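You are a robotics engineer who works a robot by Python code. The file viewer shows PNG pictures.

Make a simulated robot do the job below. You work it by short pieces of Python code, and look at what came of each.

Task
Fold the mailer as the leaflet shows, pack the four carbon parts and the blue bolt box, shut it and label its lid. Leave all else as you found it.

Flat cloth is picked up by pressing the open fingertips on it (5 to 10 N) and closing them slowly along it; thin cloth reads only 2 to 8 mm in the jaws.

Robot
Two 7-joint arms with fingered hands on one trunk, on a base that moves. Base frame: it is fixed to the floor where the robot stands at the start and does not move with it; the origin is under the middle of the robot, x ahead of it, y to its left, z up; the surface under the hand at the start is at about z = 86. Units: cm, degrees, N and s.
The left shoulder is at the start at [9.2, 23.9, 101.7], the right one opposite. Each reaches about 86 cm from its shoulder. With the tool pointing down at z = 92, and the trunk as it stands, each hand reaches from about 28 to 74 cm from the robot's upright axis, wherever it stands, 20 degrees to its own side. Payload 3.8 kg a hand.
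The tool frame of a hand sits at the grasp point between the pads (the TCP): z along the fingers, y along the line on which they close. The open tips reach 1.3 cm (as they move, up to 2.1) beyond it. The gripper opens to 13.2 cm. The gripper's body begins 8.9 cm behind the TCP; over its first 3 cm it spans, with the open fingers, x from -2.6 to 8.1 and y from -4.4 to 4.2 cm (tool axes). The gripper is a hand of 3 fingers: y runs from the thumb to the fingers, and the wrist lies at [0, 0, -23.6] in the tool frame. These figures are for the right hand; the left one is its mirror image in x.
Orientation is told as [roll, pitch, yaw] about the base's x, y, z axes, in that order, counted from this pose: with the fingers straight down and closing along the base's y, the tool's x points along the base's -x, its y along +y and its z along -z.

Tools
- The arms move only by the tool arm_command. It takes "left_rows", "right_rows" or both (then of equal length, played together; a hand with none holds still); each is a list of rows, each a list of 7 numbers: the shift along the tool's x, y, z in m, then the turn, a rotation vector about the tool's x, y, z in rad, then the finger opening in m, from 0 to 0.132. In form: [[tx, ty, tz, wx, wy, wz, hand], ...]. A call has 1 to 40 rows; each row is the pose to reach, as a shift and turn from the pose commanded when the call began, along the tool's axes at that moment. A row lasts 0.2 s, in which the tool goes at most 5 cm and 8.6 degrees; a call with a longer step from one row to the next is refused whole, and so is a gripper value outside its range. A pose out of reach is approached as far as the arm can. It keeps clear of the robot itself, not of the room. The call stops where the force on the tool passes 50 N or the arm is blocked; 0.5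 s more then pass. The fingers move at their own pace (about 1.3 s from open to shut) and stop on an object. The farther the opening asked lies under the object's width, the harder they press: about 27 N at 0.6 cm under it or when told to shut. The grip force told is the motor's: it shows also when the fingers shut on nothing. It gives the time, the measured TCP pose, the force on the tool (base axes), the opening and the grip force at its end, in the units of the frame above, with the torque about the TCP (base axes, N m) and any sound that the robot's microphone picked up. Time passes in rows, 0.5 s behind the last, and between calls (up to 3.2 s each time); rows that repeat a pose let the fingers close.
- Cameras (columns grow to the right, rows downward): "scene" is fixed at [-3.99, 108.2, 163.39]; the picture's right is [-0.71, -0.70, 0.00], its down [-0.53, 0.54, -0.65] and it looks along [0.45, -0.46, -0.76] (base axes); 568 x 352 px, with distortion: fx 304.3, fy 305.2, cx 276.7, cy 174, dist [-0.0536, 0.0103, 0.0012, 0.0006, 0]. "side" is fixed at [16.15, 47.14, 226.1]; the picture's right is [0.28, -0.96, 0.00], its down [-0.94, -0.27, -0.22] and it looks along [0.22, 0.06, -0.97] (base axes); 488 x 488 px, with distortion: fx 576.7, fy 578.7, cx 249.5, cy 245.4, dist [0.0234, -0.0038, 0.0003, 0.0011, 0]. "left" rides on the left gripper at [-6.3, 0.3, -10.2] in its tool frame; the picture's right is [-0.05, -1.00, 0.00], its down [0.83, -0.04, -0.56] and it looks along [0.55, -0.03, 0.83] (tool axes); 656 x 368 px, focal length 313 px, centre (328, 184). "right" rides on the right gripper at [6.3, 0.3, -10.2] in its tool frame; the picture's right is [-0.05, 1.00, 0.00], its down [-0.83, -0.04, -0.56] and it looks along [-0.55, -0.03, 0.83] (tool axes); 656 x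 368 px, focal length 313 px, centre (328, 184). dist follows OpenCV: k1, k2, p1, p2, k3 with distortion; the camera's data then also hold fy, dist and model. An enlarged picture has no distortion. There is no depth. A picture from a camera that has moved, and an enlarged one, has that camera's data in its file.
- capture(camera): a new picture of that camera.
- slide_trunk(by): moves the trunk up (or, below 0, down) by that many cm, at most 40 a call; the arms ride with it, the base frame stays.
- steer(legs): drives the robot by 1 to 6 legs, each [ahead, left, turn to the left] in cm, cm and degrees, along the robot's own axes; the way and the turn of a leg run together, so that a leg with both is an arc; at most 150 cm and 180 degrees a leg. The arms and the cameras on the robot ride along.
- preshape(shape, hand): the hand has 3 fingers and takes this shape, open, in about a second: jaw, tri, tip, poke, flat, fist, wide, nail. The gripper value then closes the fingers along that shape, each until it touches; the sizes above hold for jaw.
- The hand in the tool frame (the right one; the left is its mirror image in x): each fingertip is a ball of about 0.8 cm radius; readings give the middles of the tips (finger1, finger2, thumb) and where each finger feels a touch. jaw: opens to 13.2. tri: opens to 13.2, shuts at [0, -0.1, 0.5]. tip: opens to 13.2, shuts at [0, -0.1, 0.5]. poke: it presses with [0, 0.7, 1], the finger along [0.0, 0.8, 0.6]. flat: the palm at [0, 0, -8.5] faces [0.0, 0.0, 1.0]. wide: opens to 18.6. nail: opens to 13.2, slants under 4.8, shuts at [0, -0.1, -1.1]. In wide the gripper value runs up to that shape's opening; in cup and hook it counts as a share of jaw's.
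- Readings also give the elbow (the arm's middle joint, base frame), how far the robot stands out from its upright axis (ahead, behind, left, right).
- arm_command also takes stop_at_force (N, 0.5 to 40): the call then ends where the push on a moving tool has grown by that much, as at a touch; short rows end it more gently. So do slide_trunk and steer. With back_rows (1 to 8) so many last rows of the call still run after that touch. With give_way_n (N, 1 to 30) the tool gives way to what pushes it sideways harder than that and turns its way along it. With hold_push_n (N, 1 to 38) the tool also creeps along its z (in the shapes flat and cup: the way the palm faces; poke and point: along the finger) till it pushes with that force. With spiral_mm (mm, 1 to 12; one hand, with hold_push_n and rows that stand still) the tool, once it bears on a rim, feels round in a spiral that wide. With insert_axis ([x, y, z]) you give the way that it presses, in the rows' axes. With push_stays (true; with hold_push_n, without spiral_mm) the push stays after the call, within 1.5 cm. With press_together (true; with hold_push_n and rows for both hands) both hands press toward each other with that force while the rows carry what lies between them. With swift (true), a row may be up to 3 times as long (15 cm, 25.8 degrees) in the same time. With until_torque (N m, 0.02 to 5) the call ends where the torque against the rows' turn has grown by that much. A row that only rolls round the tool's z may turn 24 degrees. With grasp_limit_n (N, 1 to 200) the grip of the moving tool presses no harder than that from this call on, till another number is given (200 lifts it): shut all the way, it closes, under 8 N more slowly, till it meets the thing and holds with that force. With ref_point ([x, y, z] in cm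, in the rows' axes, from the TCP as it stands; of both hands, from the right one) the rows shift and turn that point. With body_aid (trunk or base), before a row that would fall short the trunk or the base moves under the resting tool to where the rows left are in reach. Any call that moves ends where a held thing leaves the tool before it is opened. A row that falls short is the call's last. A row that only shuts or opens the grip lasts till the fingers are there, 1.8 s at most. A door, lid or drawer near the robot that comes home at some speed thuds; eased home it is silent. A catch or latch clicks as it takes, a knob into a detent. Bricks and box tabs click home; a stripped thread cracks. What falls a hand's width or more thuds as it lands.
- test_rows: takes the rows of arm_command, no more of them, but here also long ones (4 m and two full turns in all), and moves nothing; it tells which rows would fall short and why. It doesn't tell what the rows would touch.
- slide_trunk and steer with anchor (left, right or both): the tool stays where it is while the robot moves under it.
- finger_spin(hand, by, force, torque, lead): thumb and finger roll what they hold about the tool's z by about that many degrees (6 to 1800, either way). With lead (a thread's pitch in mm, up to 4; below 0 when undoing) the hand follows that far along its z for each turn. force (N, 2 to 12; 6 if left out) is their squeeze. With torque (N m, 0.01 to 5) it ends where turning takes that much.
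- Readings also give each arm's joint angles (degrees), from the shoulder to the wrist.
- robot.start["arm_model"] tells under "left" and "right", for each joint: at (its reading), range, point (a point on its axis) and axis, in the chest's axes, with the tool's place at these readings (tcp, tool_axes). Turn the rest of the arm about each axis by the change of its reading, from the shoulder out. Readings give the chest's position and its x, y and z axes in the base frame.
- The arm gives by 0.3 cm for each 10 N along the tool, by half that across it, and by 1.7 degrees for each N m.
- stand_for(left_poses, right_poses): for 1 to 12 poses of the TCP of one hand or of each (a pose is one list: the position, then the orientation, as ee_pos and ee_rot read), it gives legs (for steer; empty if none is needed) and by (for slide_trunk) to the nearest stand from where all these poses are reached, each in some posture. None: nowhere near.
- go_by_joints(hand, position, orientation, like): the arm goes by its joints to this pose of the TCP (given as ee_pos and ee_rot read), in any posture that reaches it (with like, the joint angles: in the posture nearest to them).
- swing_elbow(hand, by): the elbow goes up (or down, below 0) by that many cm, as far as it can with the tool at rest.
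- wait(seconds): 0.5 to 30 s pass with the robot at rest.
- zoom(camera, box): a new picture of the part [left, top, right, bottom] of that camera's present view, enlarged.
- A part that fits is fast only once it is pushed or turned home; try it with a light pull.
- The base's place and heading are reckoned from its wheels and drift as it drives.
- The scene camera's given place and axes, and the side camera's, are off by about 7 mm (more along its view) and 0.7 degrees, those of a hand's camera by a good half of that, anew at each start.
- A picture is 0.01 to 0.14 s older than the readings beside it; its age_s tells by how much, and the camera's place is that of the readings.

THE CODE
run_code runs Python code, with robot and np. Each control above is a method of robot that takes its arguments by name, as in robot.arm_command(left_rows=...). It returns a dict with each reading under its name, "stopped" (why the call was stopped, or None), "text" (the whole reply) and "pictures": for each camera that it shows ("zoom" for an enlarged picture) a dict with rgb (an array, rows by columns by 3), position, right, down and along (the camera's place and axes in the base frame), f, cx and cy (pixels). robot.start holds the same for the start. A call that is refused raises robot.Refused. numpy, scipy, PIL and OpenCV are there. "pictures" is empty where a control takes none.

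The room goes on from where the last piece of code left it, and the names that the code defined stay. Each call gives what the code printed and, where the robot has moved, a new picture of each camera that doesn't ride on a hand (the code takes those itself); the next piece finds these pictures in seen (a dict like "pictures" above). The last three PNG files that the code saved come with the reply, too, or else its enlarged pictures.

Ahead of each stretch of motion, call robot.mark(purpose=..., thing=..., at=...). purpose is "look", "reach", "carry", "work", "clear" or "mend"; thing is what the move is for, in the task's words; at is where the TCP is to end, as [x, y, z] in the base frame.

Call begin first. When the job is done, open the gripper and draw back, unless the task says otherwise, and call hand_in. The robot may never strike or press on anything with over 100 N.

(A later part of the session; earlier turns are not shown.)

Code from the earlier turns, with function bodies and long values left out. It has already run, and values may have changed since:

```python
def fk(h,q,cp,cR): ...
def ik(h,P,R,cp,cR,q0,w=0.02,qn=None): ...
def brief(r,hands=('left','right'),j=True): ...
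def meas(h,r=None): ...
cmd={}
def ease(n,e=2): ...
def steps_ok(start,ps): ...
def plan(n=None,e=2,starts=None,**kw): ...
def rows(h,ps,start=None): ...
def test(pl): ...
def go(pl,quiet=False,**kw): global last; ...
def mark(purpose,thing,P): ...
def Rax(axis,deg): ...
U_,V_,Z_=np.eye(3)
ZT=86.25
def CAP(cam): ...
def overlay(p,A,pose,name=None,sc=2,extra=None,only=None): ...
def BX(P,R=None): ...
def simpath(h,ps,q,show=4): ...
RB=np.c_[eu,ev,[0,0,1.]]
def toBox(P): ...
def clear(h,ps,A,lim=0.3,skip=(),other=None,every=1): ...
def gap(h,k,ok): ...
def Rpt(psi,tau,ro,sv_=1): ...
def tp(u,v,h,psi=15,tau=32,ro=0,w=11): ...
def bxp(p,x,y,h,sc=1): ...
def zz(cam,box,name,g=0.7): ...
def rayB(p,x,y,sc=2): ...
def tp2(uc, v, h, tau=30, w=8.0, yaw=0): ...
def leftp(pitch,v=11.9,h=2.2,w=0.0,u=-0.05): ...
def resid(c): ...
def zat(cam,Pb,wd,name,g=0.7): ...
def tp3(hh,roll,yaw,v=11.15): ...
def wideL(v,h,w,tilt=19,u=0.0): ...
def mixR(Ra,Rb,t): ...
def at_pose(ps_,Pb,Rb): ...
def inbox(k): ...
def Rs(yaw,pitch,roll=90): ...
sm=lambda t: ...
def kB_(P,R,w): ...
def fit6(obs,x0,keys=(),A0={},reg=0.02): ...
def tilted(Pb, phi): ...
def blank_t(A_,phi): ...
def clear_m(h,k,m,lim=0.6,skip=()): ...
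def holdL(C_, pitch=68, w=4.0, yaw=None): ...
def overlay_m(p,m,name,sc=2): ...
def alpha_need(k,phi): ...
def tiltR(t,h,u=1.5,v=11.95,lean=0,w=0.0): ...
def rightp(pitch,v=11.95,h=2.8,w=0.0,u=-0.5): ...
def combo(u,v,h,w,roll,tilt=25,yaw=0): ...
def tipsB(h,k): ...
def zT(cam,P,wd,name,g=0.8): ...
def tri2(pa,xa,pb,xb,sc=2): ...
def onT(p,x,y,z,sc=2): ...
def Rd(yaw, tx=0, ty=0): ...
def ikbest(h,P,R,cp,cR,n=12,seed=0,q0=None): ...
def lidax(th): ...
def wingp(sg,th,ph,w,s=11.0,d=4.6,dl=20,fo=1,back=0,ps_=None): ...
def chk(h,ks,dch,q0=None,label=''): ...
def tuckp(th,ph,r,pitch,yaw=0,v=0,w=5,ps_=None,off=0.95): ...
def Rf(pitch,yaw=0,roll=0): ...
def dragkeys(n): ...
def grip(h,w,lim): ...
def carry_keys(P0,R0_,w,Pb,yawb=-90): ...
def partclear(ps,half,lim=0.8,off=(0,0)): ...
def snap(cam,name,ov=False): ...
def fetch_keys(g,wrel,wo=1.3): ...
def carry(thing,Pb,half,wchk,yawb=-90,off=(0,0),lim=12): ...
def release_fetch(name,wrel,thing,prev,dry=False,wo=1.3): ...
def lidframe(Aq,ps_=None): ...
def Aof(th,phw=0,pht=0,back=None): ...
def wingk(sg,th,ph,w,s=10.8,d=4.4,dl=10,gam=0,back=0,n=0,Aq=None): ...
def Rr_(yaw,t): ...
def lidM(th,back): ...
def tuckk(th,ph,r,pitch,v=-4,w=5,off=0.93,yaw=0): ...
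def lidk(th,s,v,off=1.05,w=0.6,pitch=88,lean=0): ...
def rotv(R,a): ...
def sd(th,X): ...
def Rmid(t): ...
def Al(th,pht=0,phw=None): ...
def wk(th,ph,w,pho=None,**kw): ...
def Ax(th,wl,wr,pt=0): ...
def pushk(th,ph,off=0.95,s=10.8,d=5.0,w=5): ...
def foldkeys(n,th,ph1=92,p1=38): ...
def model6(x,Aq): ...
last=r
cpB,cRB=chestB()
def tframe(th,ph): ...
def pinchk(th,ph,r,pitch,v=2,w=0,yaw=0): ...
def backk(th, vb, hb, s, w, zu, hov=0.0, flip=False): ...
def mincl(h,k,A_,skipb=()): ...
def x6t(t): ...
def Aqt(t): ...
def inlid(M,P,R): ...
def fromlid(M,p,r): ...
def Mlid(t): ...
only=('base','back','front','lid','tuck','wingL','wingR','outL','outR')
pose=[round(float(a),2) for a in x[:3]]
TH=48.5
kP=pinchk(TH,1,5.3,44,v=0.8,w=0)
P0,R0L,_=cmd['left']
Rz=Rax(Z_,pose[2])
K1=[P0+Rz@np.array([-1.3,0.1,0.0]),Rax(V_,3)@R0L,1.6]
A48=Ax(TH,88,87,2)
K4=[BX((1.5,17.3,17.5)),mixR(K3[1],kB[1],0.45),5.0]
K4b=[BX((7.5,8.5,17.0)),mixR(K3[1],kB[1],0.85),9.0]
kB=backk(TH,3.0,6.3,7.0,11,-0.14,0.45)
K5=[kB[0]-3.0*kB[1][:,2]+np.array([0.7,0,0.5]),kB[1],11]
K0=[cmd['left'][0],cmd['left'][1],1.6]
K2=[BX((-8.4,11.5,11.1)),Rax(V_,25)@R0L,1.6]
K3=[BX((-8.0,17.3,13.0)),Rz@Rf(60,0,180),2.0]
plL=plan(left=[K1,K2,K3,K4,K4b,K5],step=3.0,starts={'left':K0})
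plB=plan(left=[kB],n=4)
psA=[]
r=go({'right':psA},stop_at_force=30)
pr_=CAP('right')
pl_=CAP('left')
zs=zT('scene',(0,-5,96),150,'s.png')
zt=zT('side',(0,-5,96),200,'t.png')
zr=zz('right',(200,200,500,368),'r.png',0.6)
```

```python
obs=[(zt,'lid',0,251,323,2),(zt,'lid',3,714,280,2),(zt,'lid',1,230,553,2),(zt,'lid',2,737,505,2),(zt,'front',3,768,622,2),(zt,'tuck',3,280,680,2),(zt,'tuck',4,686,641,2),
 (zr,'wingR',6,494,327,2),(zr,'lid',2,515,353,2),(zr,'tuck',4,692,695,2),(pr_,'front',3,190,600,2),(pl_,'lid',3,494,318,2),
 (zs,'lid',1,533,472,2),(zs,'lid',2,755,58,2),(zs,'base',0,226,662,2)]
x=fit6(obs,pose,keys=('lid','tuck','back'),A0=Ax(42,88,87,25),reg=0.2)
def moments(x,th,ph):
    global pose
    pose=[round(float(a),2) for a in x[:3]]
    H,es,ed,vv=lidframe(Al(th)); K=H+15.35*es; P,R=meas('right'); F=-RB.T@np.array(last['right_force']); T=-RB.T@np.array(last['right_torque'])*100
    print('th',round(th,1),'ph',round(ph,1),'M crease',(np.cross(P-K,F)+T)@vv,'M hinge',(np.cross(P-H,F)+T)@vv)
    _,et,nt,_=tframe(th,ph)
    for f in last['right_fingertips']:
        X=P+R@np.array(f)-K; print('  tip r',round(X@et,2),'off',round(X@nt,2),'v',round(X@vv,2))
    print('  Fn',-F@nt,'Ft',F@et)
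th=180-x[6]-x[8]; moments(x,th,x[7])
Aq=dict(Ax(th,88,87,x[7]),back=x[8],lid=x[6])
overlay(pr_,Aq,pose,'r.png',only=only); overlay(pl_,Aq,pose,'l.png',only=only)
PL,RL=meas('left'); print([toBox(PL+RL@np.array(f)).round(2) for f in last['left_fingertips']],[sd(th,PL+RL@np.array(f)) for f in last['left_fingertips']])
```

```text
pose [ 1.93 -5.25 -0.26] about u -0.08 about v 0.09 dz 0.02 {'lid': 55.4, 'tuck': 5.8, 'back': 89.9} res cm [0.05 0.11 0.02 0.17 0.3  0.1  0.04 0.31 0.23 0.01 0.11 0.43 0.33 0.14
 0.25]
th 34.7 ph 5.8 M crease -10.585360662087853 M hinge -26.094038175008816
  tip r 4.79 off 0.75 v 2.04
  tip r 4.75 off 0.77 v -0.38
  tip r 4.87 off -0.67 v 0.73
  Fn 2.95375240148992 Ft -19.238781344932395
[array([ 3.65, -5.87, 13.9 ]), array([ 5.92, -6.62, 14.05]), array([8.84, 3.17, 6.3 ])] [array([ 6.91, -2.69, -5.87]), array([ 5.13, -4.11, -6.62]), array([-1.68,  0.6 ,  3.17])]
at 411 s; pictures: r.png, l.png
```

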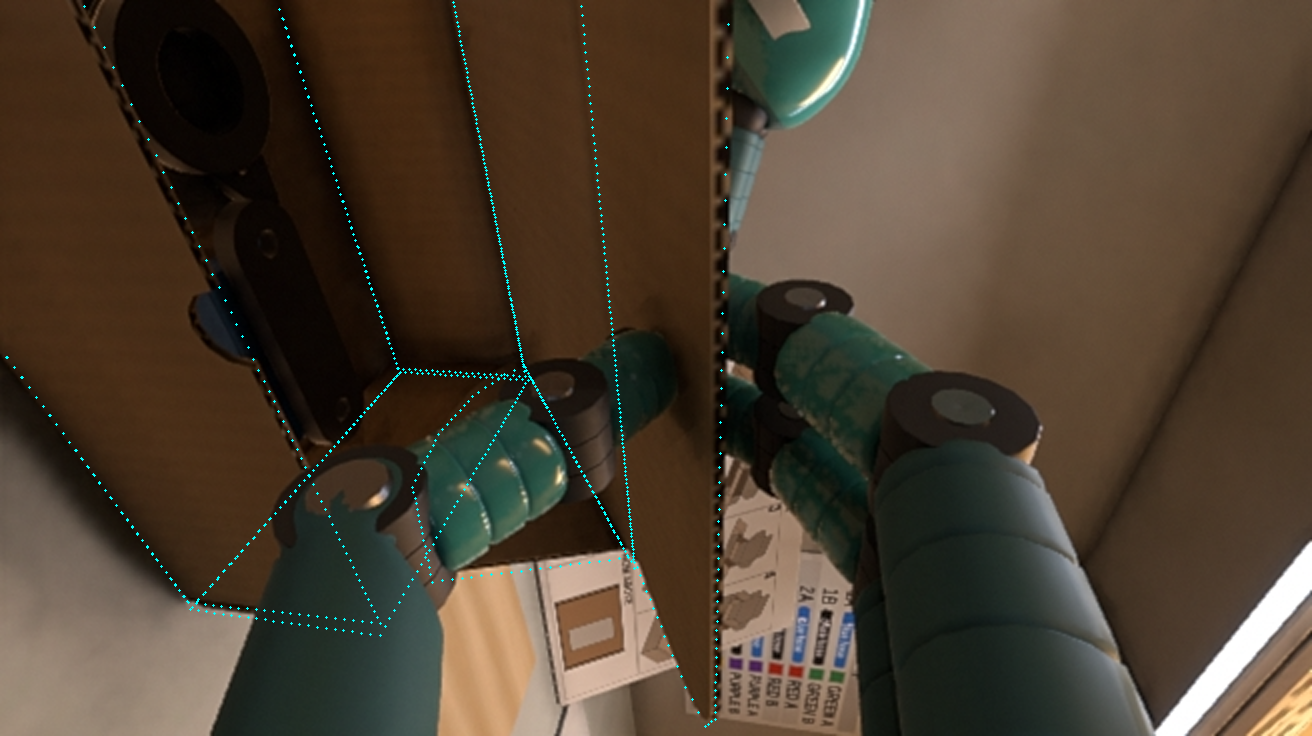

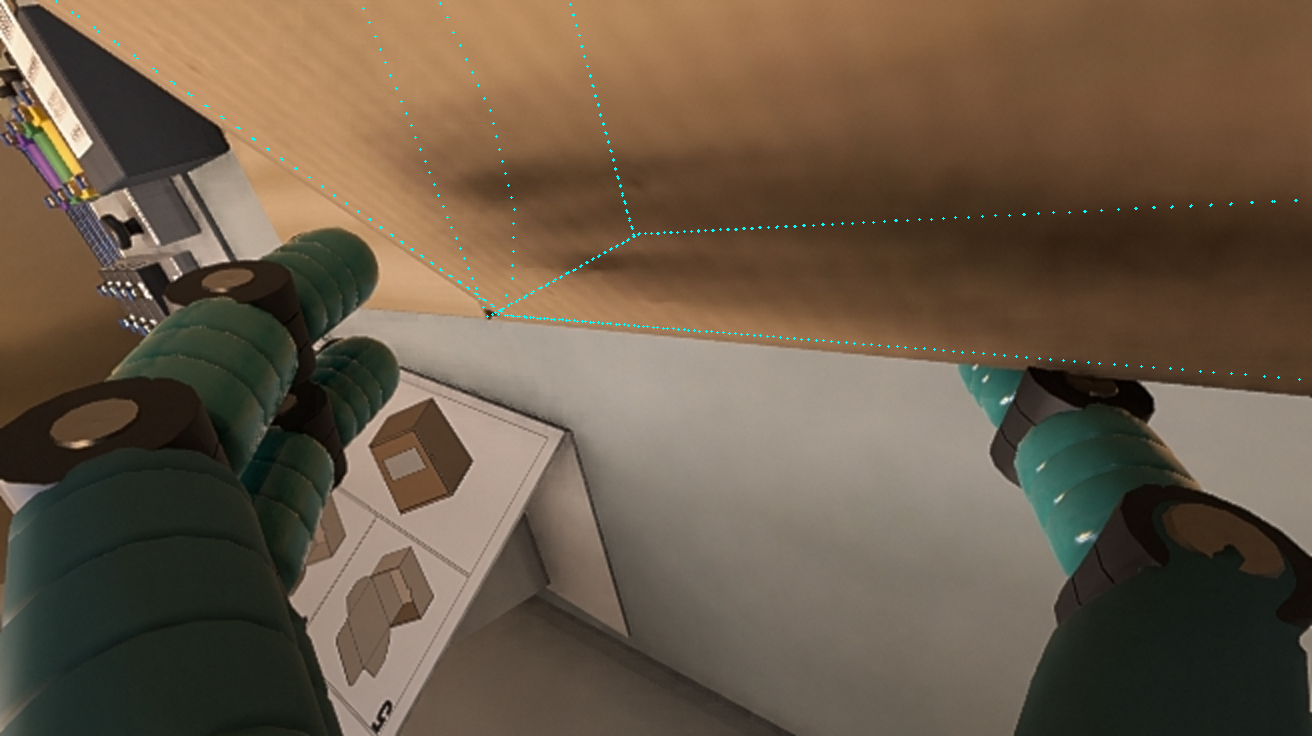

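```python
def gof(pl,**kw):
    r=go(pl,quiet=True,**kw)
    if not r['stopped']:
        for h in pl: cmd[h]=list(pl[h][-1])
    brief(r); return r
pose=[1.55,-5.25,-0.5]
k1=pinchk(46,66,4.7,9,v=0.8,w=0); k1[0]=k1[0]+0.3*np.array([0.83,0,-0.55]); k1[1]=Rax(V_,-1)@cmd['right'][1]
print(k1[0]-cmd['right'][0])
plR=plan(right=[k1],n=7)
simpath('right',plR['right'],np.array(last['right_joint angles']),show=7)
mark('work','tuck flap of the mailer',k1[0])
r=gof(plR,stop_at_force=13,grasp_limit_n=28)
print(r['right_fingertips'],RB.T@np.array(r['right_force']),RB.T@np.array(r['left_force']))
pr_=CAP('right'); overlay(pr_,Ax(46,88,87,62),pose,'r.png',only=only)
pl_=CAP('left'); zt=zT('side',(0,-5,96),200,'t.png')
zs=zT('scene',(0,-5,96),150,'s.png')
```

```text
[ 0.87 -0.   -1.  ]
0 [ -6.7  -4.4 104.3] [ 142.   28. -106.  132.   39. -110.  139.] 0.0 elbow [-19. -24. 127.]
6 [ -5.9  -4.4 103.4] [ 140.   27. -107.  131.   36. -111.  138.] 0.0 elbow [-18. -25. 126.]
  resync right off by [-0.93 -0.13  0.6 ] 1.1
t 413.0 stopped: None
left B [ 9.   -6.64 96.86] rot [37.8, 5.8, -177.5] F [20.7, 10.1, -3.9] T [0.25, -0.82, -1.12] w 10.97 gf 0.0 ('q', [112.3, 35.1, -71.1, 42.4, 125.5, -81.3, -81.0])
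right B [ -6.85  -4.51 103.99] rot [81.9, 0.3, -68.5] F [-19.0, -13.3, 17.2] T [0.14, -0.28, 0.02] w 0.3 gf 27.4 ('q', [142.8, 26.5, -108.2, 132.8, 37.8, -111.1, 141.2])
  > left_touch: [-, -, [-0.64, -6.2, 0.21]]
  > right_touch: [[1.13, 0.8, 0.53], [-1.3, 0.67, 0.37], [-0.02, 0.65, -0.09]]
  > right joints allow a turn about the tool's z of: [40.0, -330.0]
[[1.22, 1.22, 0.72], [-1.22, 1.15, 0.65], [0.02, 0.11, -0.24]] [-22.62  -5.12  17.2 ] [22.98  1.51 -3.9 ]
at 413 s; pictures: scene, side, r.png, t.png, s.png
```

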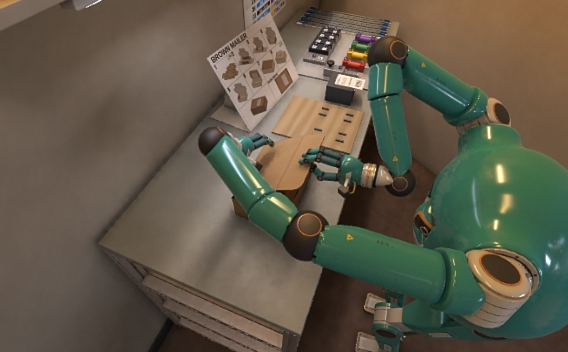

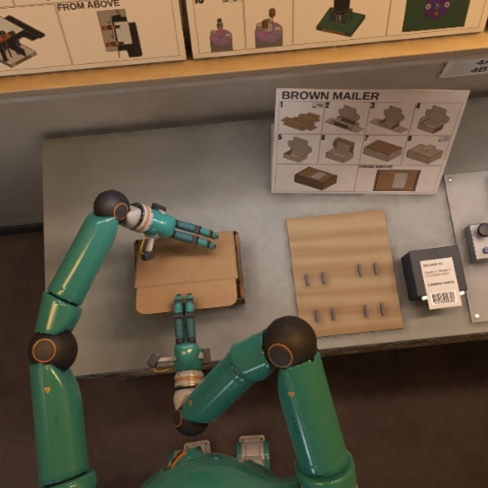

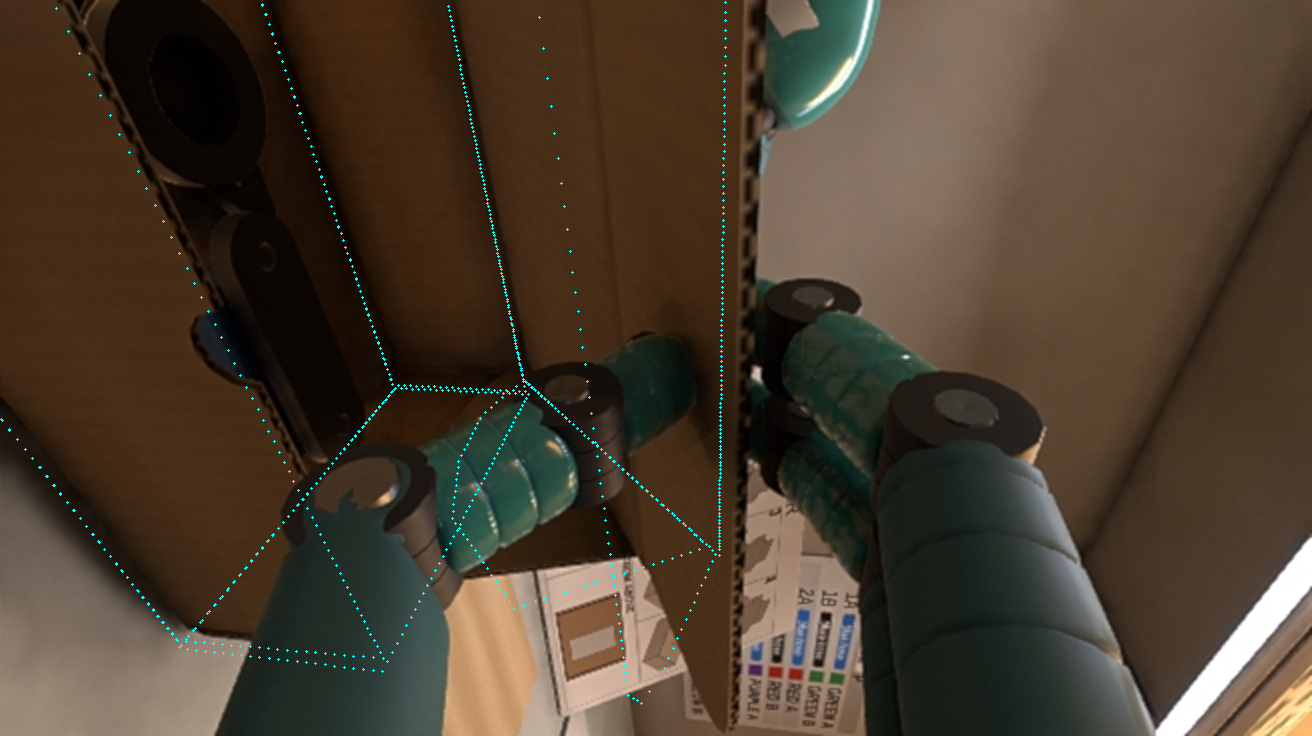

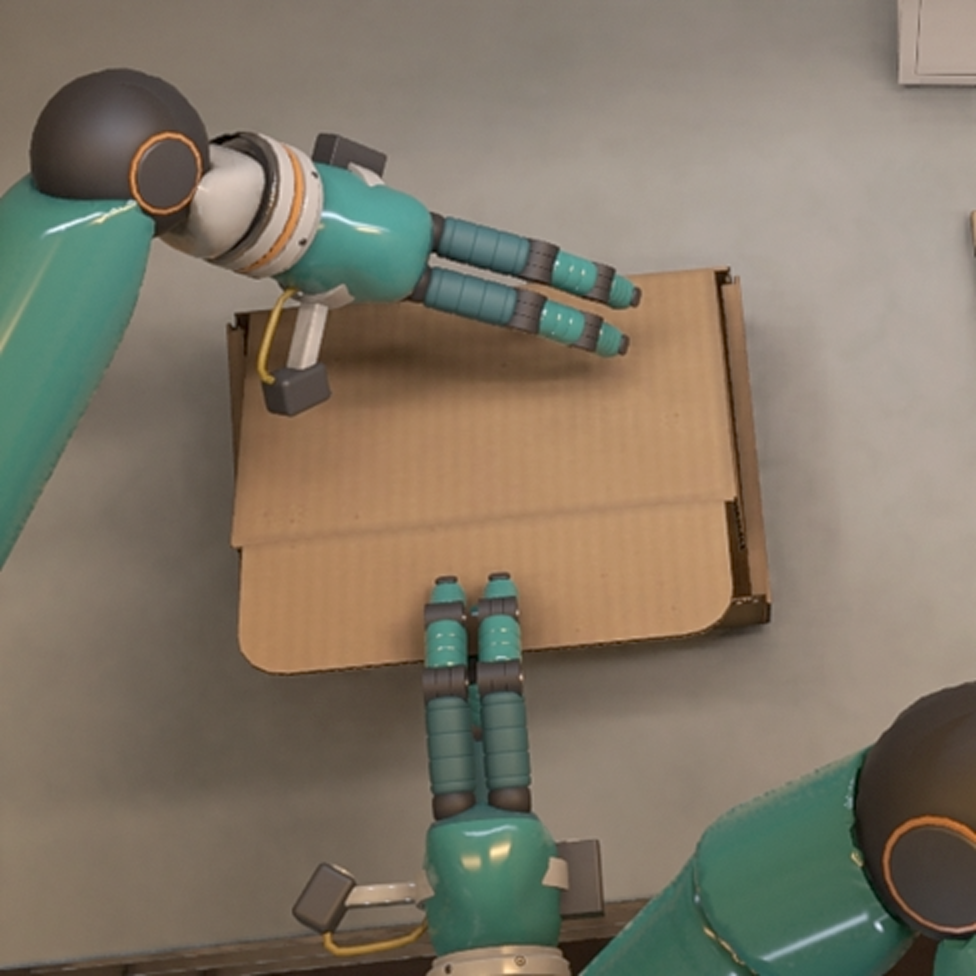

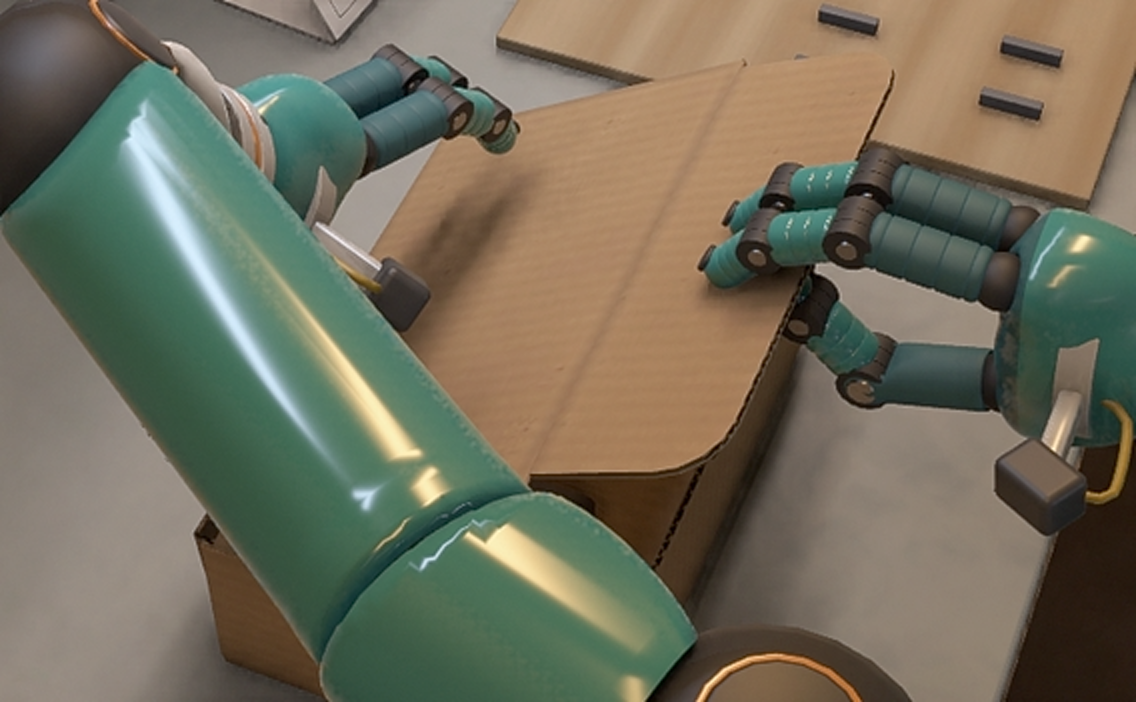

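```python
pose=[1.45,-5.25,-0.5]
for p_ in (0,-8,-15,-22):
    ks=[pinchk(45,20,4.6,p_+8,v=0.8),pinchk(45,35,4.6,p_,v=0.8),pinchk(45,70,4.6,p_+5,v=0.8)]
    q=np.array(last['right_joint angles']); print('p',p_)
    for k in ks:
        q,e=ik('right',k[0],k[1],cpB,cRB,q); print('  ',k[0].round(1),q.round(0),round(e,2),fk('right',q,cpB,cRB)[2][3].round(0))
    r=robot.test_rows(right_rows=rows('right',plan(right=ks)['right'])); print(r['text'][:400])
```

```text
p 0
   [ -6.2  -4.4 106.9] [ 143.   31. -104.  133.   38. -110.  135.] 0.0 [-19. -26. 128.]
   [ -6.6  -4.4 105.7] [ 146.   23. -114.  132.   35. -115.  146.] 0.0 [-20. -21. 128.]
   [ -6.2  -4.4 103. ] [ 140.   25. -110.  132.   32. -114.  141.] 0.0 [-18. -23. 125.]
every row is in reach
right fingertips at the last pose, as now bent (base frame): [[29.4, 66.4, 104.0], [30.2, 64.2, 104.0], [28.9, 64.9, 103.0]]
p -8
   [ -6.2  -4.4 106.8] [ 146.   25. -111.  132.   34. -115.  142.] 0.0 [-20. -23. 128.]
   [ -6.6  -4.4 105.6] [ 154.   12. -125.  130.   40. -115.  161.] 0.0 [-23. -15. 129.]
   [ -6.2  -4.4 102.9] [ 148.   15. -122.  129.   36. -115.  156.] 0.0 [-21. -17. 127.]
every row is in reach
right fingertips at the last pose, as now bent (base frame): [[29.3, 66.4, 104.1], [30.1, 64.1, 104.1], [28.9, 64.9, 102.9]]
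p -15
   [ -6.2  -4.4 106.8] [ 153.   16. -122.  130.   37. -115.  155.] 0.0 [-22. -18. 130.]
   [ -6.6  -4.4 105.6] [ 158.    2. -133.  127.   45. -115.  172.] 0.0 [-26. -10. 129.]
   [ -6.2  -4.4 102.9] [ 153.    5. -130.  126.   42. -115.  168.] 0.0 [-24. -12. 127.]
every row is in reach
right fingertips at the last pose, as now bent (base frame): [[29.1, 66.3, 104.1], [29.9, 64.0, 104.1], [28.9, 64.9, 102.8]]
p -22
   [ -6.2  -4.4 106.7] [ 158.    6. -130.  128.   43. -115.  167.] 0.0 [-25. -12. 130.]
   [ -6.6  -4.4 105.5] [ 159.   -3. -136.  122.   47. -115.  172.] 2.04 [-27.  -8. 128.]
   [ -6.2  -4.4 102.8] [ 155.   -2. -135.  122.   45. -115.  172.] 1.27 [-26.  -9. 126.]
right hand would fall short: row 6, 7, 8 (row 6: joint 6, 7 at its end (1 is at the shoulder); short by 0.8 cm and 5.0 degrees; another posture of the arm reaches the last pose; with body_aid the robot looks for a place from which the rows are in reach)
right fingertips at the last pose, as now bent (base frame): [[29.0, 66.2, 104.1], [29.8, 64.0, 104.1], [28.9, 64.9, 102.8]]
at 413 s; pictures: scene, side
```

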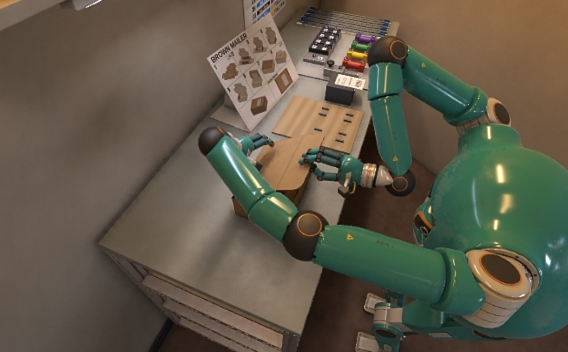

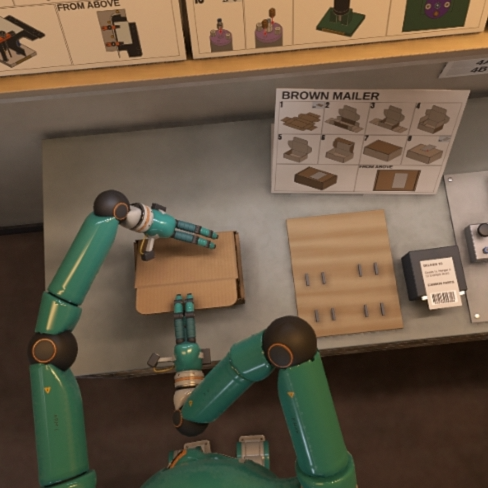

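```python
obs=[(zt,'lid',0,251,312,2),(zt,'lid',3,713,268,2),(zt,'lid',1,232,544,2),(zt,'lid',2,735,499,2),(zt,'front',3,769,622,2),(zt,'tuck',3,280,674,2),(zt,'tuck',4,686,636,2),
 (pr_,'front',3,186,632,2),(pr_,'wingR',6,630,557,2),(pr_,'tuck',4,731,730,2),
 (zs,'lid',1,527,476,2),(zs,'lid',2,744,62,2),(zs,'base',0,226,662,2)]
x=fit6(obs,pose,keys=('lid','tuck','back'),A0=Ax(34,88,87,5),reg=0.3)
Aq=dict(Ax(34,88,87,x[7]),back=x[8],lid=x[6]); pose_=list(x[:3])
H,es,ed,vv=lidframe(Aq,pose_); K=H+15.35*es; p=np.radians(x[7]); et=es*np.cos(p)+ed*np.sin(p); nt=es*np.sin(p)-ed*np.cos(p)
P,R=meas('right'); print('theta',180-x[6]-x[8])
for f in last['right_fingertips']:
    X=P+R@np.array(f)-K; print('  tip r',round(X@et,2),'off',round(X@nt,2),'v',round(X@vv,2))
print('tcp',((P-K)@et).round(2),((P-K)@nt).round(2),cmd['right'][0]-P, cmd['left'][0]-meas('left')[0])
overlay(pr_,Aq,pose_,'r.png',only=only); overlay(pl_,Aq,pose_,'l.png',only=only)
```

```text
pose [ 1.85 -5.24 -0.29] about u 0.07 about v 0.27 dz -0.01 {'lid': 61.5, 'tuck': 5.0, 'back': 85.4} res cm [0.05 0.04 0.13 0.07 0.33 0.21 0.06 0.07 0.33 0.03 0.32 0.03 0.23]
theta 33.1046330700369
  tip r 4.31 off 0.81 v 1.9
  tip r 4.36 off 0.7 v -0.54
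  tip r 4.84 off -0.57 v 0.71
tcp 4.57 -0.59 [ 0.93  0.13 -0.6 ] [-0.64 -0.34 -0.04]
at 413 s; pictures: r.png, l.png
```

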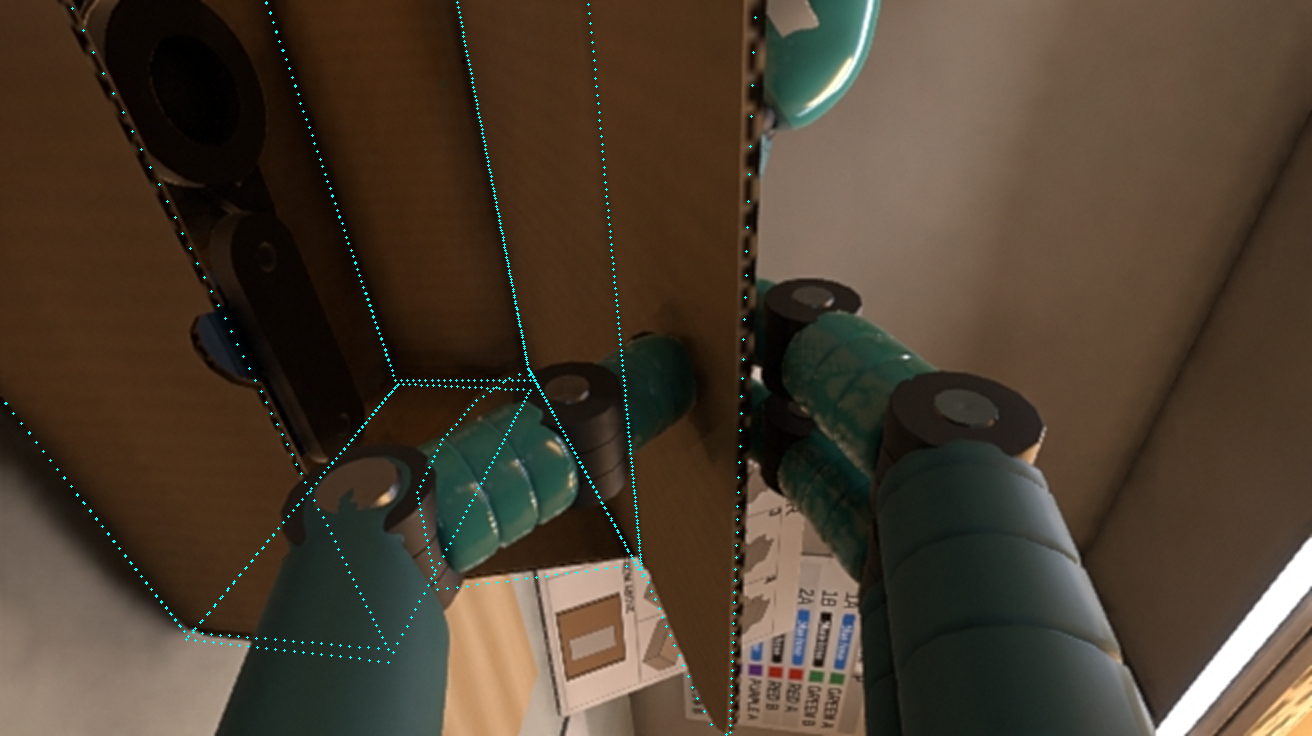

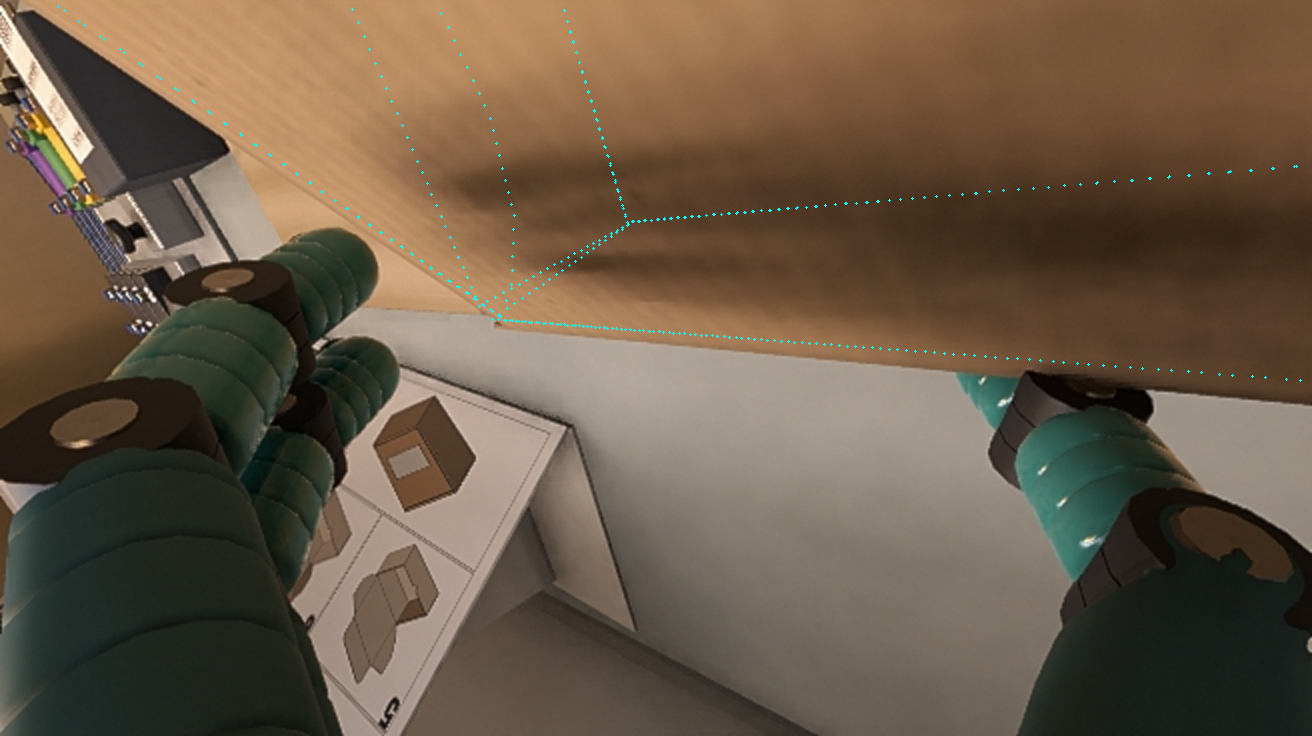

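```python
pose=[1.5,-5.25,-0.5]
def pk(th,ph,p_,r_=4.55,c=0.38,v=0.7,w=0):
    k=pinchk(th,ph,r_,p_,v=v,w=w); H=lidframe(Al(th))[0]; d=H-k[0]; d[1]=0; k[0]=k[0]+c*d/np.linalg.norm(d); return k
ka=pk(38,9,4,c=0.5); kb=pk(46,28,-10)
plR=plan(right=[ka,kb],n=10)
print(cmd['right'][0],ka[0],kb[0]); test(plR)
clear('right',plR['right'],Ax(46,88,87,0),lim=1.0,skip=('tuck','lid'),other=cmd['left'])
mark('work','tuck flap of the mailer',kb[0])
r=gof(plR)
print(r['right_fingertips'],RB.T@np.array(r['right_force']),RB.T@np.array(r['left_force']))
pr_=CAP('right'); overlay(pr_,Ax(46,88,87,28),pose,'r.png',only=only)
pl_=CAP('left'); zt=zT('side',(0,-5,96),200,'t.png')
zs=zT('scene',(0,-5,96),150,'s.png')
```

```text
[ -5.91  -4.38 103.39] [ -6.81  -4.47 105.45] [ -5.84  -4.48 106.18]
10 rows: every row is in reach
right fingertips at the last pose, as now bent (base frame): [[29.5, 66.3, 107.4], [30.3, 64.1, 107.4], [29.3, 65.0, 106.1]]
t 415.5 stopped: None
left B [ 8.37 -6.9  96.81] rot [38.1, 4.0, -176.3] F [3.8, 0.2, 2.2] T [0.07, -0.13, -0.14] w 10.98 gf 0.1 ('q', [112.2, 35.4, -71.3, 43.7, 126.1, -81.3, -78.3])
right B [ -6.07  -4.51 106.17] rot [99.4, 0.1, -67.8] F [-3.4, -1.4, 2.9] T [-0.06, 0.26, 0.08] w 0.1 gf 27.1 ('q', [154.0, 11.7, -126.6, 129.4, 38.4, -114.8, 161.4])
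  > left_touch: [-, -, [-0.74, -6.37, 0.44]]
  > right_touch: [[1.19, 0.71, 0.43], [-1.25, 0.78, 0.39], [-0.02, 0.12, 0.54]]
  > right joints allow a turn about the tool's z of: [10.0, -350.0]
[[1.15, 1.09, 0.75], [-1.15, 1.15, 0.75], [-0.04, 0.09, -0.2]] [-3.68 -0.01  2.9 ] [ 3.59 -1.25  2.2 ]
at 415 s; pictures: scene, side, r.png, t.png, s.png
```

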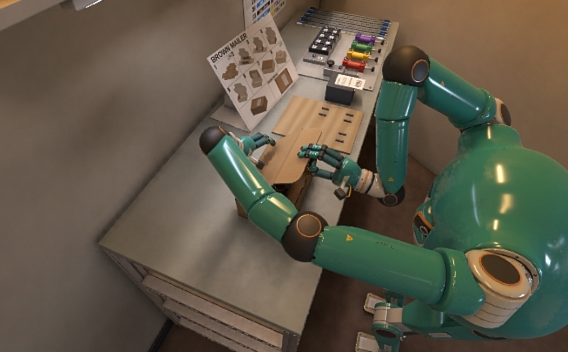

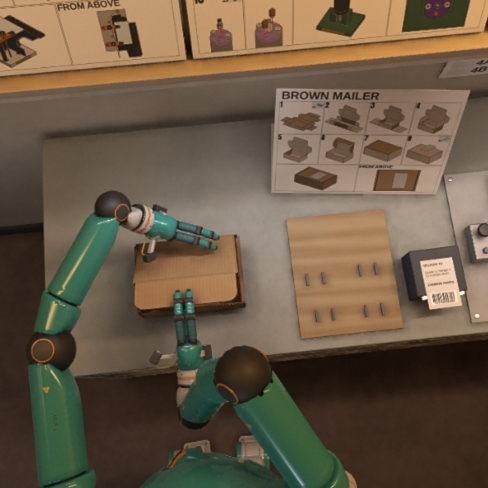

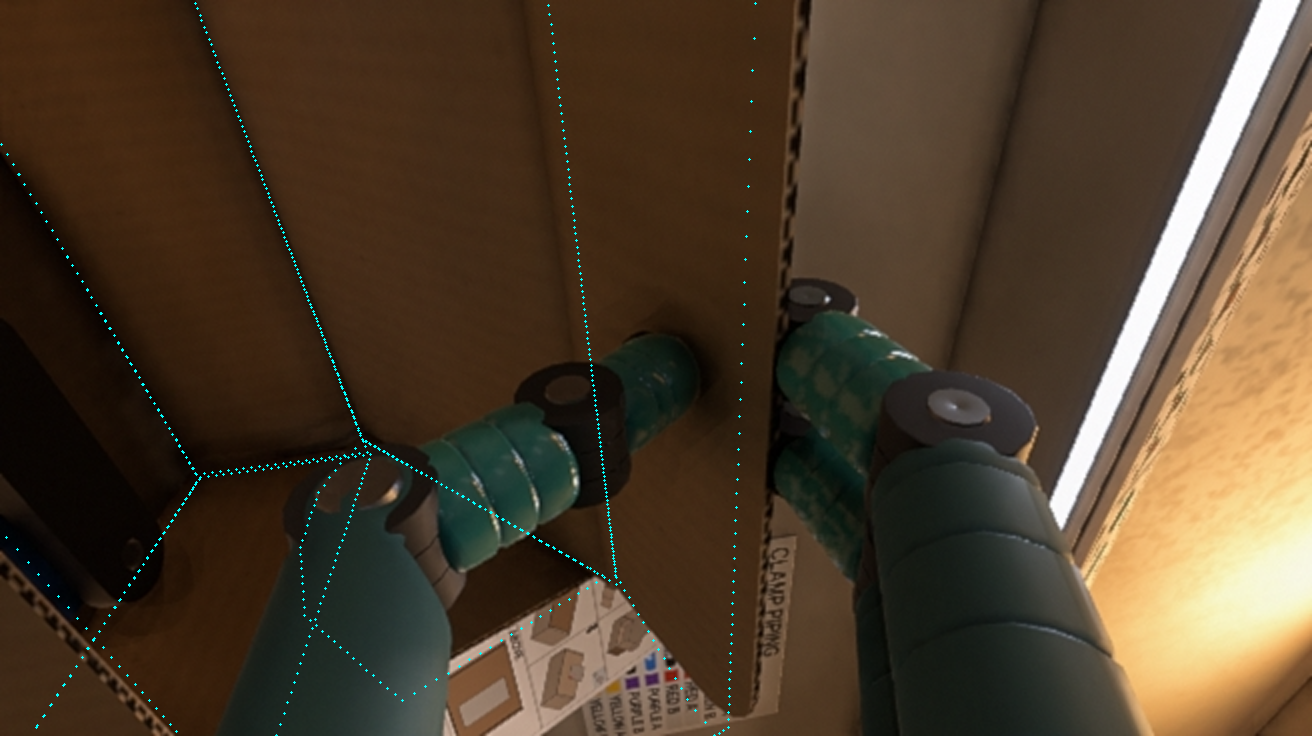

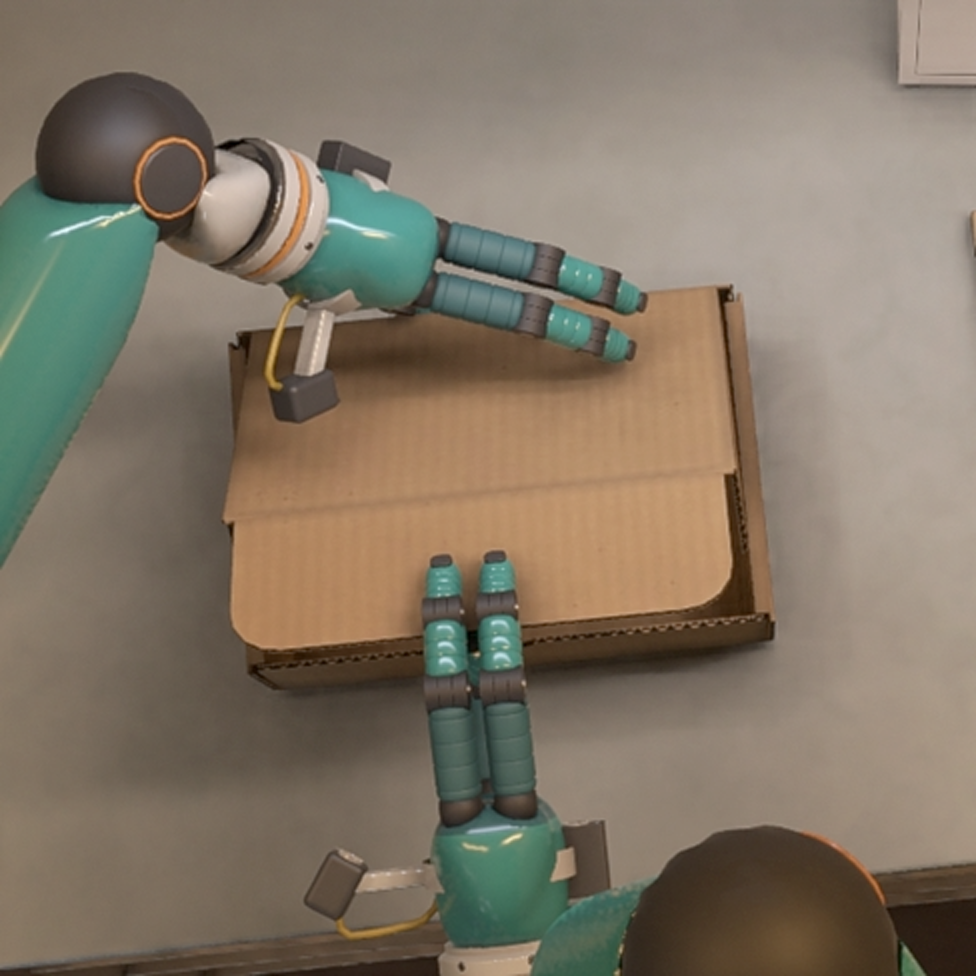

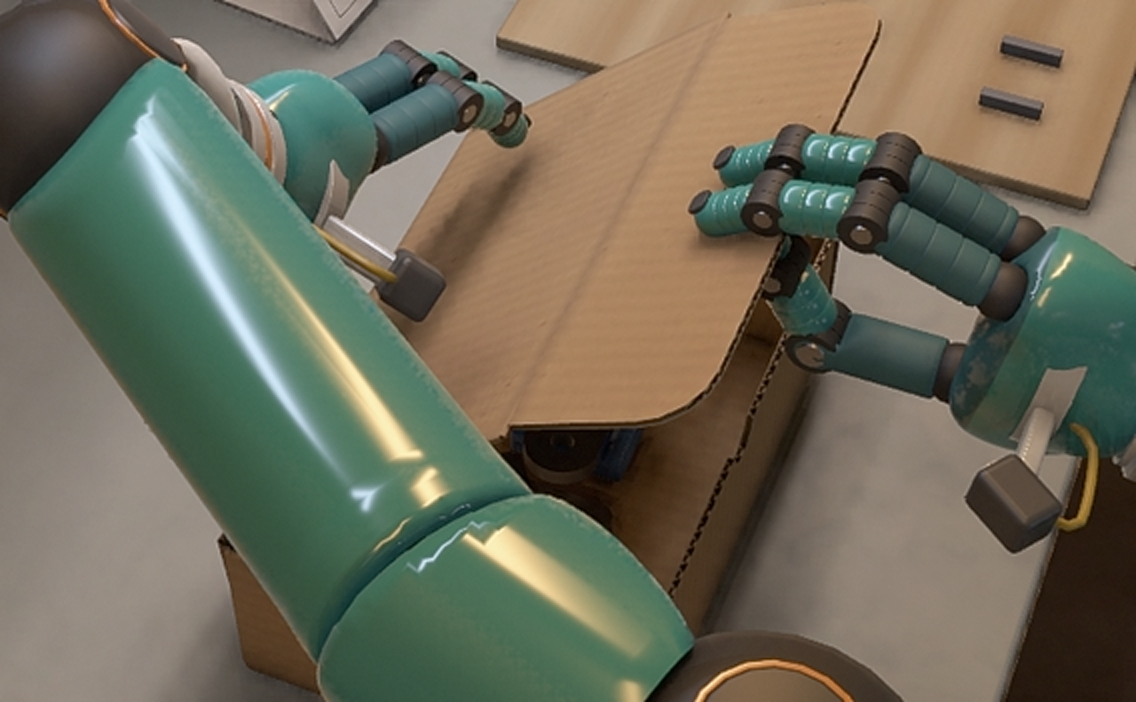

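```python
def state(obs,A0,keys=('lid','tuck','back'),reg=0.3):
    x=fit6(obs,pose,keys=keys,A0=A0,reg=reg); Aq=dict(A0); Aq.update(dict(zip(keys,x[6:]))); ps_=[round(float(a),2) for a in x[:3]]
    H,es,ed,vv=lidframe(Aq,ps_); K=H+15.35*es; p=np.radians(Aq['tuck']); et=es*np.cos(p)+ed*np.sin(p); nt=es*np.sin(p)-ed*np.cos(p)
    P,R=meas('right'); F=-RB.T@np.array(last['right_force']); T=-RB.T@np.array(last['right_torque'])*100
    print('theta',round(180-Aq['lid']-Aq['back'],1),'H',H.round(2),'M crease',round((np.cross(P-K,F)+T)@vv,1),'M hinge',round((np.cross(P-H,F)+T)@vv,1),'Fn',round(-F@nt,1),'Ft',round(F@et,1))
    for f in last['right_fingertips']:
        X=P+R@np.array(f)-K; print('  R tip r',round(X@et,2),'off',round(X@nt,2),'v',round(X@vv,2))
    PL,RL=meas('left')
    for f in last['left_fingertips']:
        X=PL+RL@np.array(f)-H; print('  L tip s,d,v',round(X@es,2),round(X@ed,2),round(X@vv,2),'rel hinge',X.round(2))
    tip=K+7.15*et; print('tuck tip box',(Rax(Z_,-ps_[2])@(tip-np.array([ps_[0],ps_[1],ZT]))).round(2))
    return x,Aq,ps_
obs=[(zt,'lid',0,251,331,2),(zt,'lid',3,717,286,2),(zt,'lid',1,223,521,2),(zt,'lid',2,735,471,2),(zt,'front',3,773,639,2),(zt,'front',0,278,687,2),(zt,'tuck',3,270,650,2),(zt,'tuck',4,686,609,2),
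 (pr_,'wingR',6,596,576,2),(pr_,'tuck',4,750,712,2),(pr_,'base',1,190,468,2),
 (zs,'lid',1,508,427,2),(zs,'lid',2,727,14,2),(zs,'base',0,242,671,2)]
x,Aq,pose_=state(obs,Ax(44,88,87,20))
overlay(pr_,Aq,pose_,'r.png',only=only); overlay(pl_,Aq,pose_,'l.png',only=only)
```

```text
pose [ 1.07 -5.06  0.12] about u 0.65 about v -0.04 dz 0.01 {'lid': 48.9, 'tuck': 16.6, 'back': 86.8} res cm [0.13 0.31 0.08 0.18 0.6  0.15 0.28 0.05 0.28 0.06 0.64 0.22 0.11 0.23]
theta 44.3 H [ 9.35 -5.04 93.99] M crease -33.9 M hinge -26.3 Fn 0.9 Ft -4.6
  R tip r 4.67 off 0.54 v 1.71
  R tip r 4.71 off 0.58 v -0.59
  R tip r 4.82 off -0.84 v 0.52
  L tip s,d,v 7.15 -1.56 -6.36 rel hinge [-4.02 -6.36  6.11]
  L tip s,d,v 5.61 -3.22 -7.1 rel hinge [-1.74 -7.1   6.23]
  L tip s,d,v -1.63 0.45 2.73 rel hinge [ 0.84  2.74 -1.46]
tuck tip box [-9.02  0.   21.8 ]
at 415 s; pictures: r.png, l.png
```

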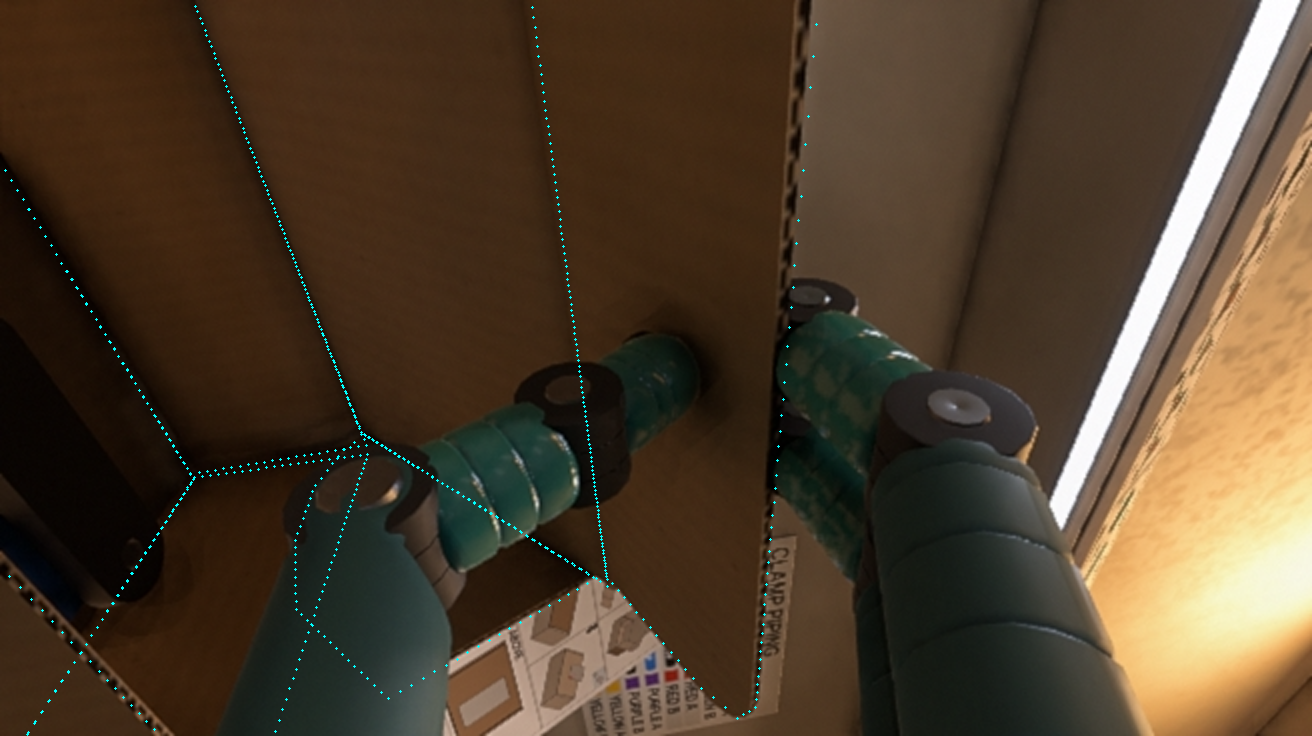

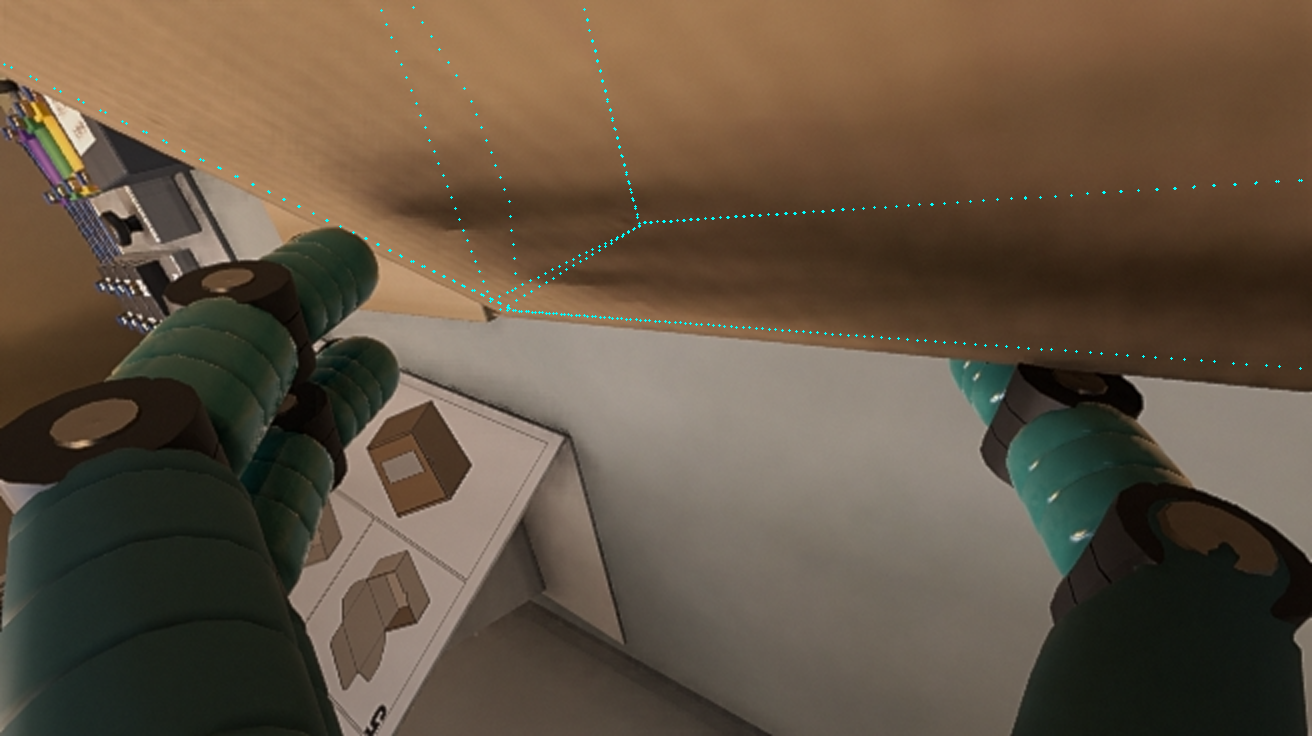

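```python
pose=[1.7,-5.1,-0.1]
ka=pk(48,36,-12,r_=4.7,c=0.3,v=0.55); kb=pk(47.5,58,-12,r_=4.7,c=0.45,v=0.55); kc=pk(46,78,-10,r_=4.7,c=0.4,v=0.55)
plR=plan(right=[ka,kb,kc],n=12)
print(cmd['right'][0],ka[0],kb[0],kc[0]); test(plR)
clear('right',plR['right'],Ax(46,88,87,0),lim=1.0,skip=('tuck',),other=cmd['left'])
mark('work','tuck flap of the mailer',kc[0])
r=gof(plR,stop_at_force=18)
print(r['right_fingertips'],RB.T@np.array(r['right_force']),RB.T@np.array(r['left_force']))
pr_=CAP('right'); overlay(pr_,Ax(46,88,87,78),pose,'r.png',only=only)
pl_=CAP('left'); zt=zT('side',(0,-5,96),200,'t.png')
zs=zT('scene',(0,-5,96),150,'s.png')
```

```text
[ -5.84  -4.48 106.18] [ -5.59  -4.54 106.15] [ -5.57  -4.54 104.16] [ -5.26  -4.54 102.33]
12 rows: every row is in reach
right fingertips at the last pose, as now bent (base frame): [[30.1, 66.5, 103.4], [31.0, 64.3, 103.5], [29.9, 65.2, 102.2]]
  resync right off by [-0.95 -0.09  2.09] 2.9
t 418.0 stopped: stopped in row 10 (right hand): the force on the tool changed by as much as was asked; the commanded pose now lies on the row's line, as far along as the tool got
left B [ 8.88 -6.71 96.73] rot [37.7, 5.5, -177.6] F [4.4, 2.5, -2.1] T [0.05, -0.18, -0.21] w 11.02 gf 0.0 ('q', [112.8, 35.5, -71.1, 43.3, 125.6, -81.4, -80.1])
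right B [ -6.2   -4.62 104.42] rot [102.9, 0.3, -67.5] F [-4.6, -2.0, 3.6] T [-0.04, 0.13, 0.01] w 0.1 gf 27.1 ('q', [154.6, 5.2, -131.2, 127.5, 40.7, -116.6, 168.6])
  > left_touch: [-, -, [-0.74, -6.08, 0.44]]
  > right_touch: [[1.07, 0.86, 0.51], [-1.17, 0.95, 0.4], [0.11, 0.53, 0.38]]
  > right joints allow a turn about the tool's z of: [0.0, -350.0]
  > stopped in row 10 (right hand): the force on the tool changed by as much as was asked; the commanded pose now lies on the row's line, as far along as the tool got
[[1.2, 1.32, 0.78], [-1.19, 1.27, 0.74], [0.05, 0.28, -0.37]] [-5.01 -0.11  3.6 ] [ 5.02  0.65 -2.1 ]
at 418 s; pictures: scene, side, r.png, t.png, s.png
```

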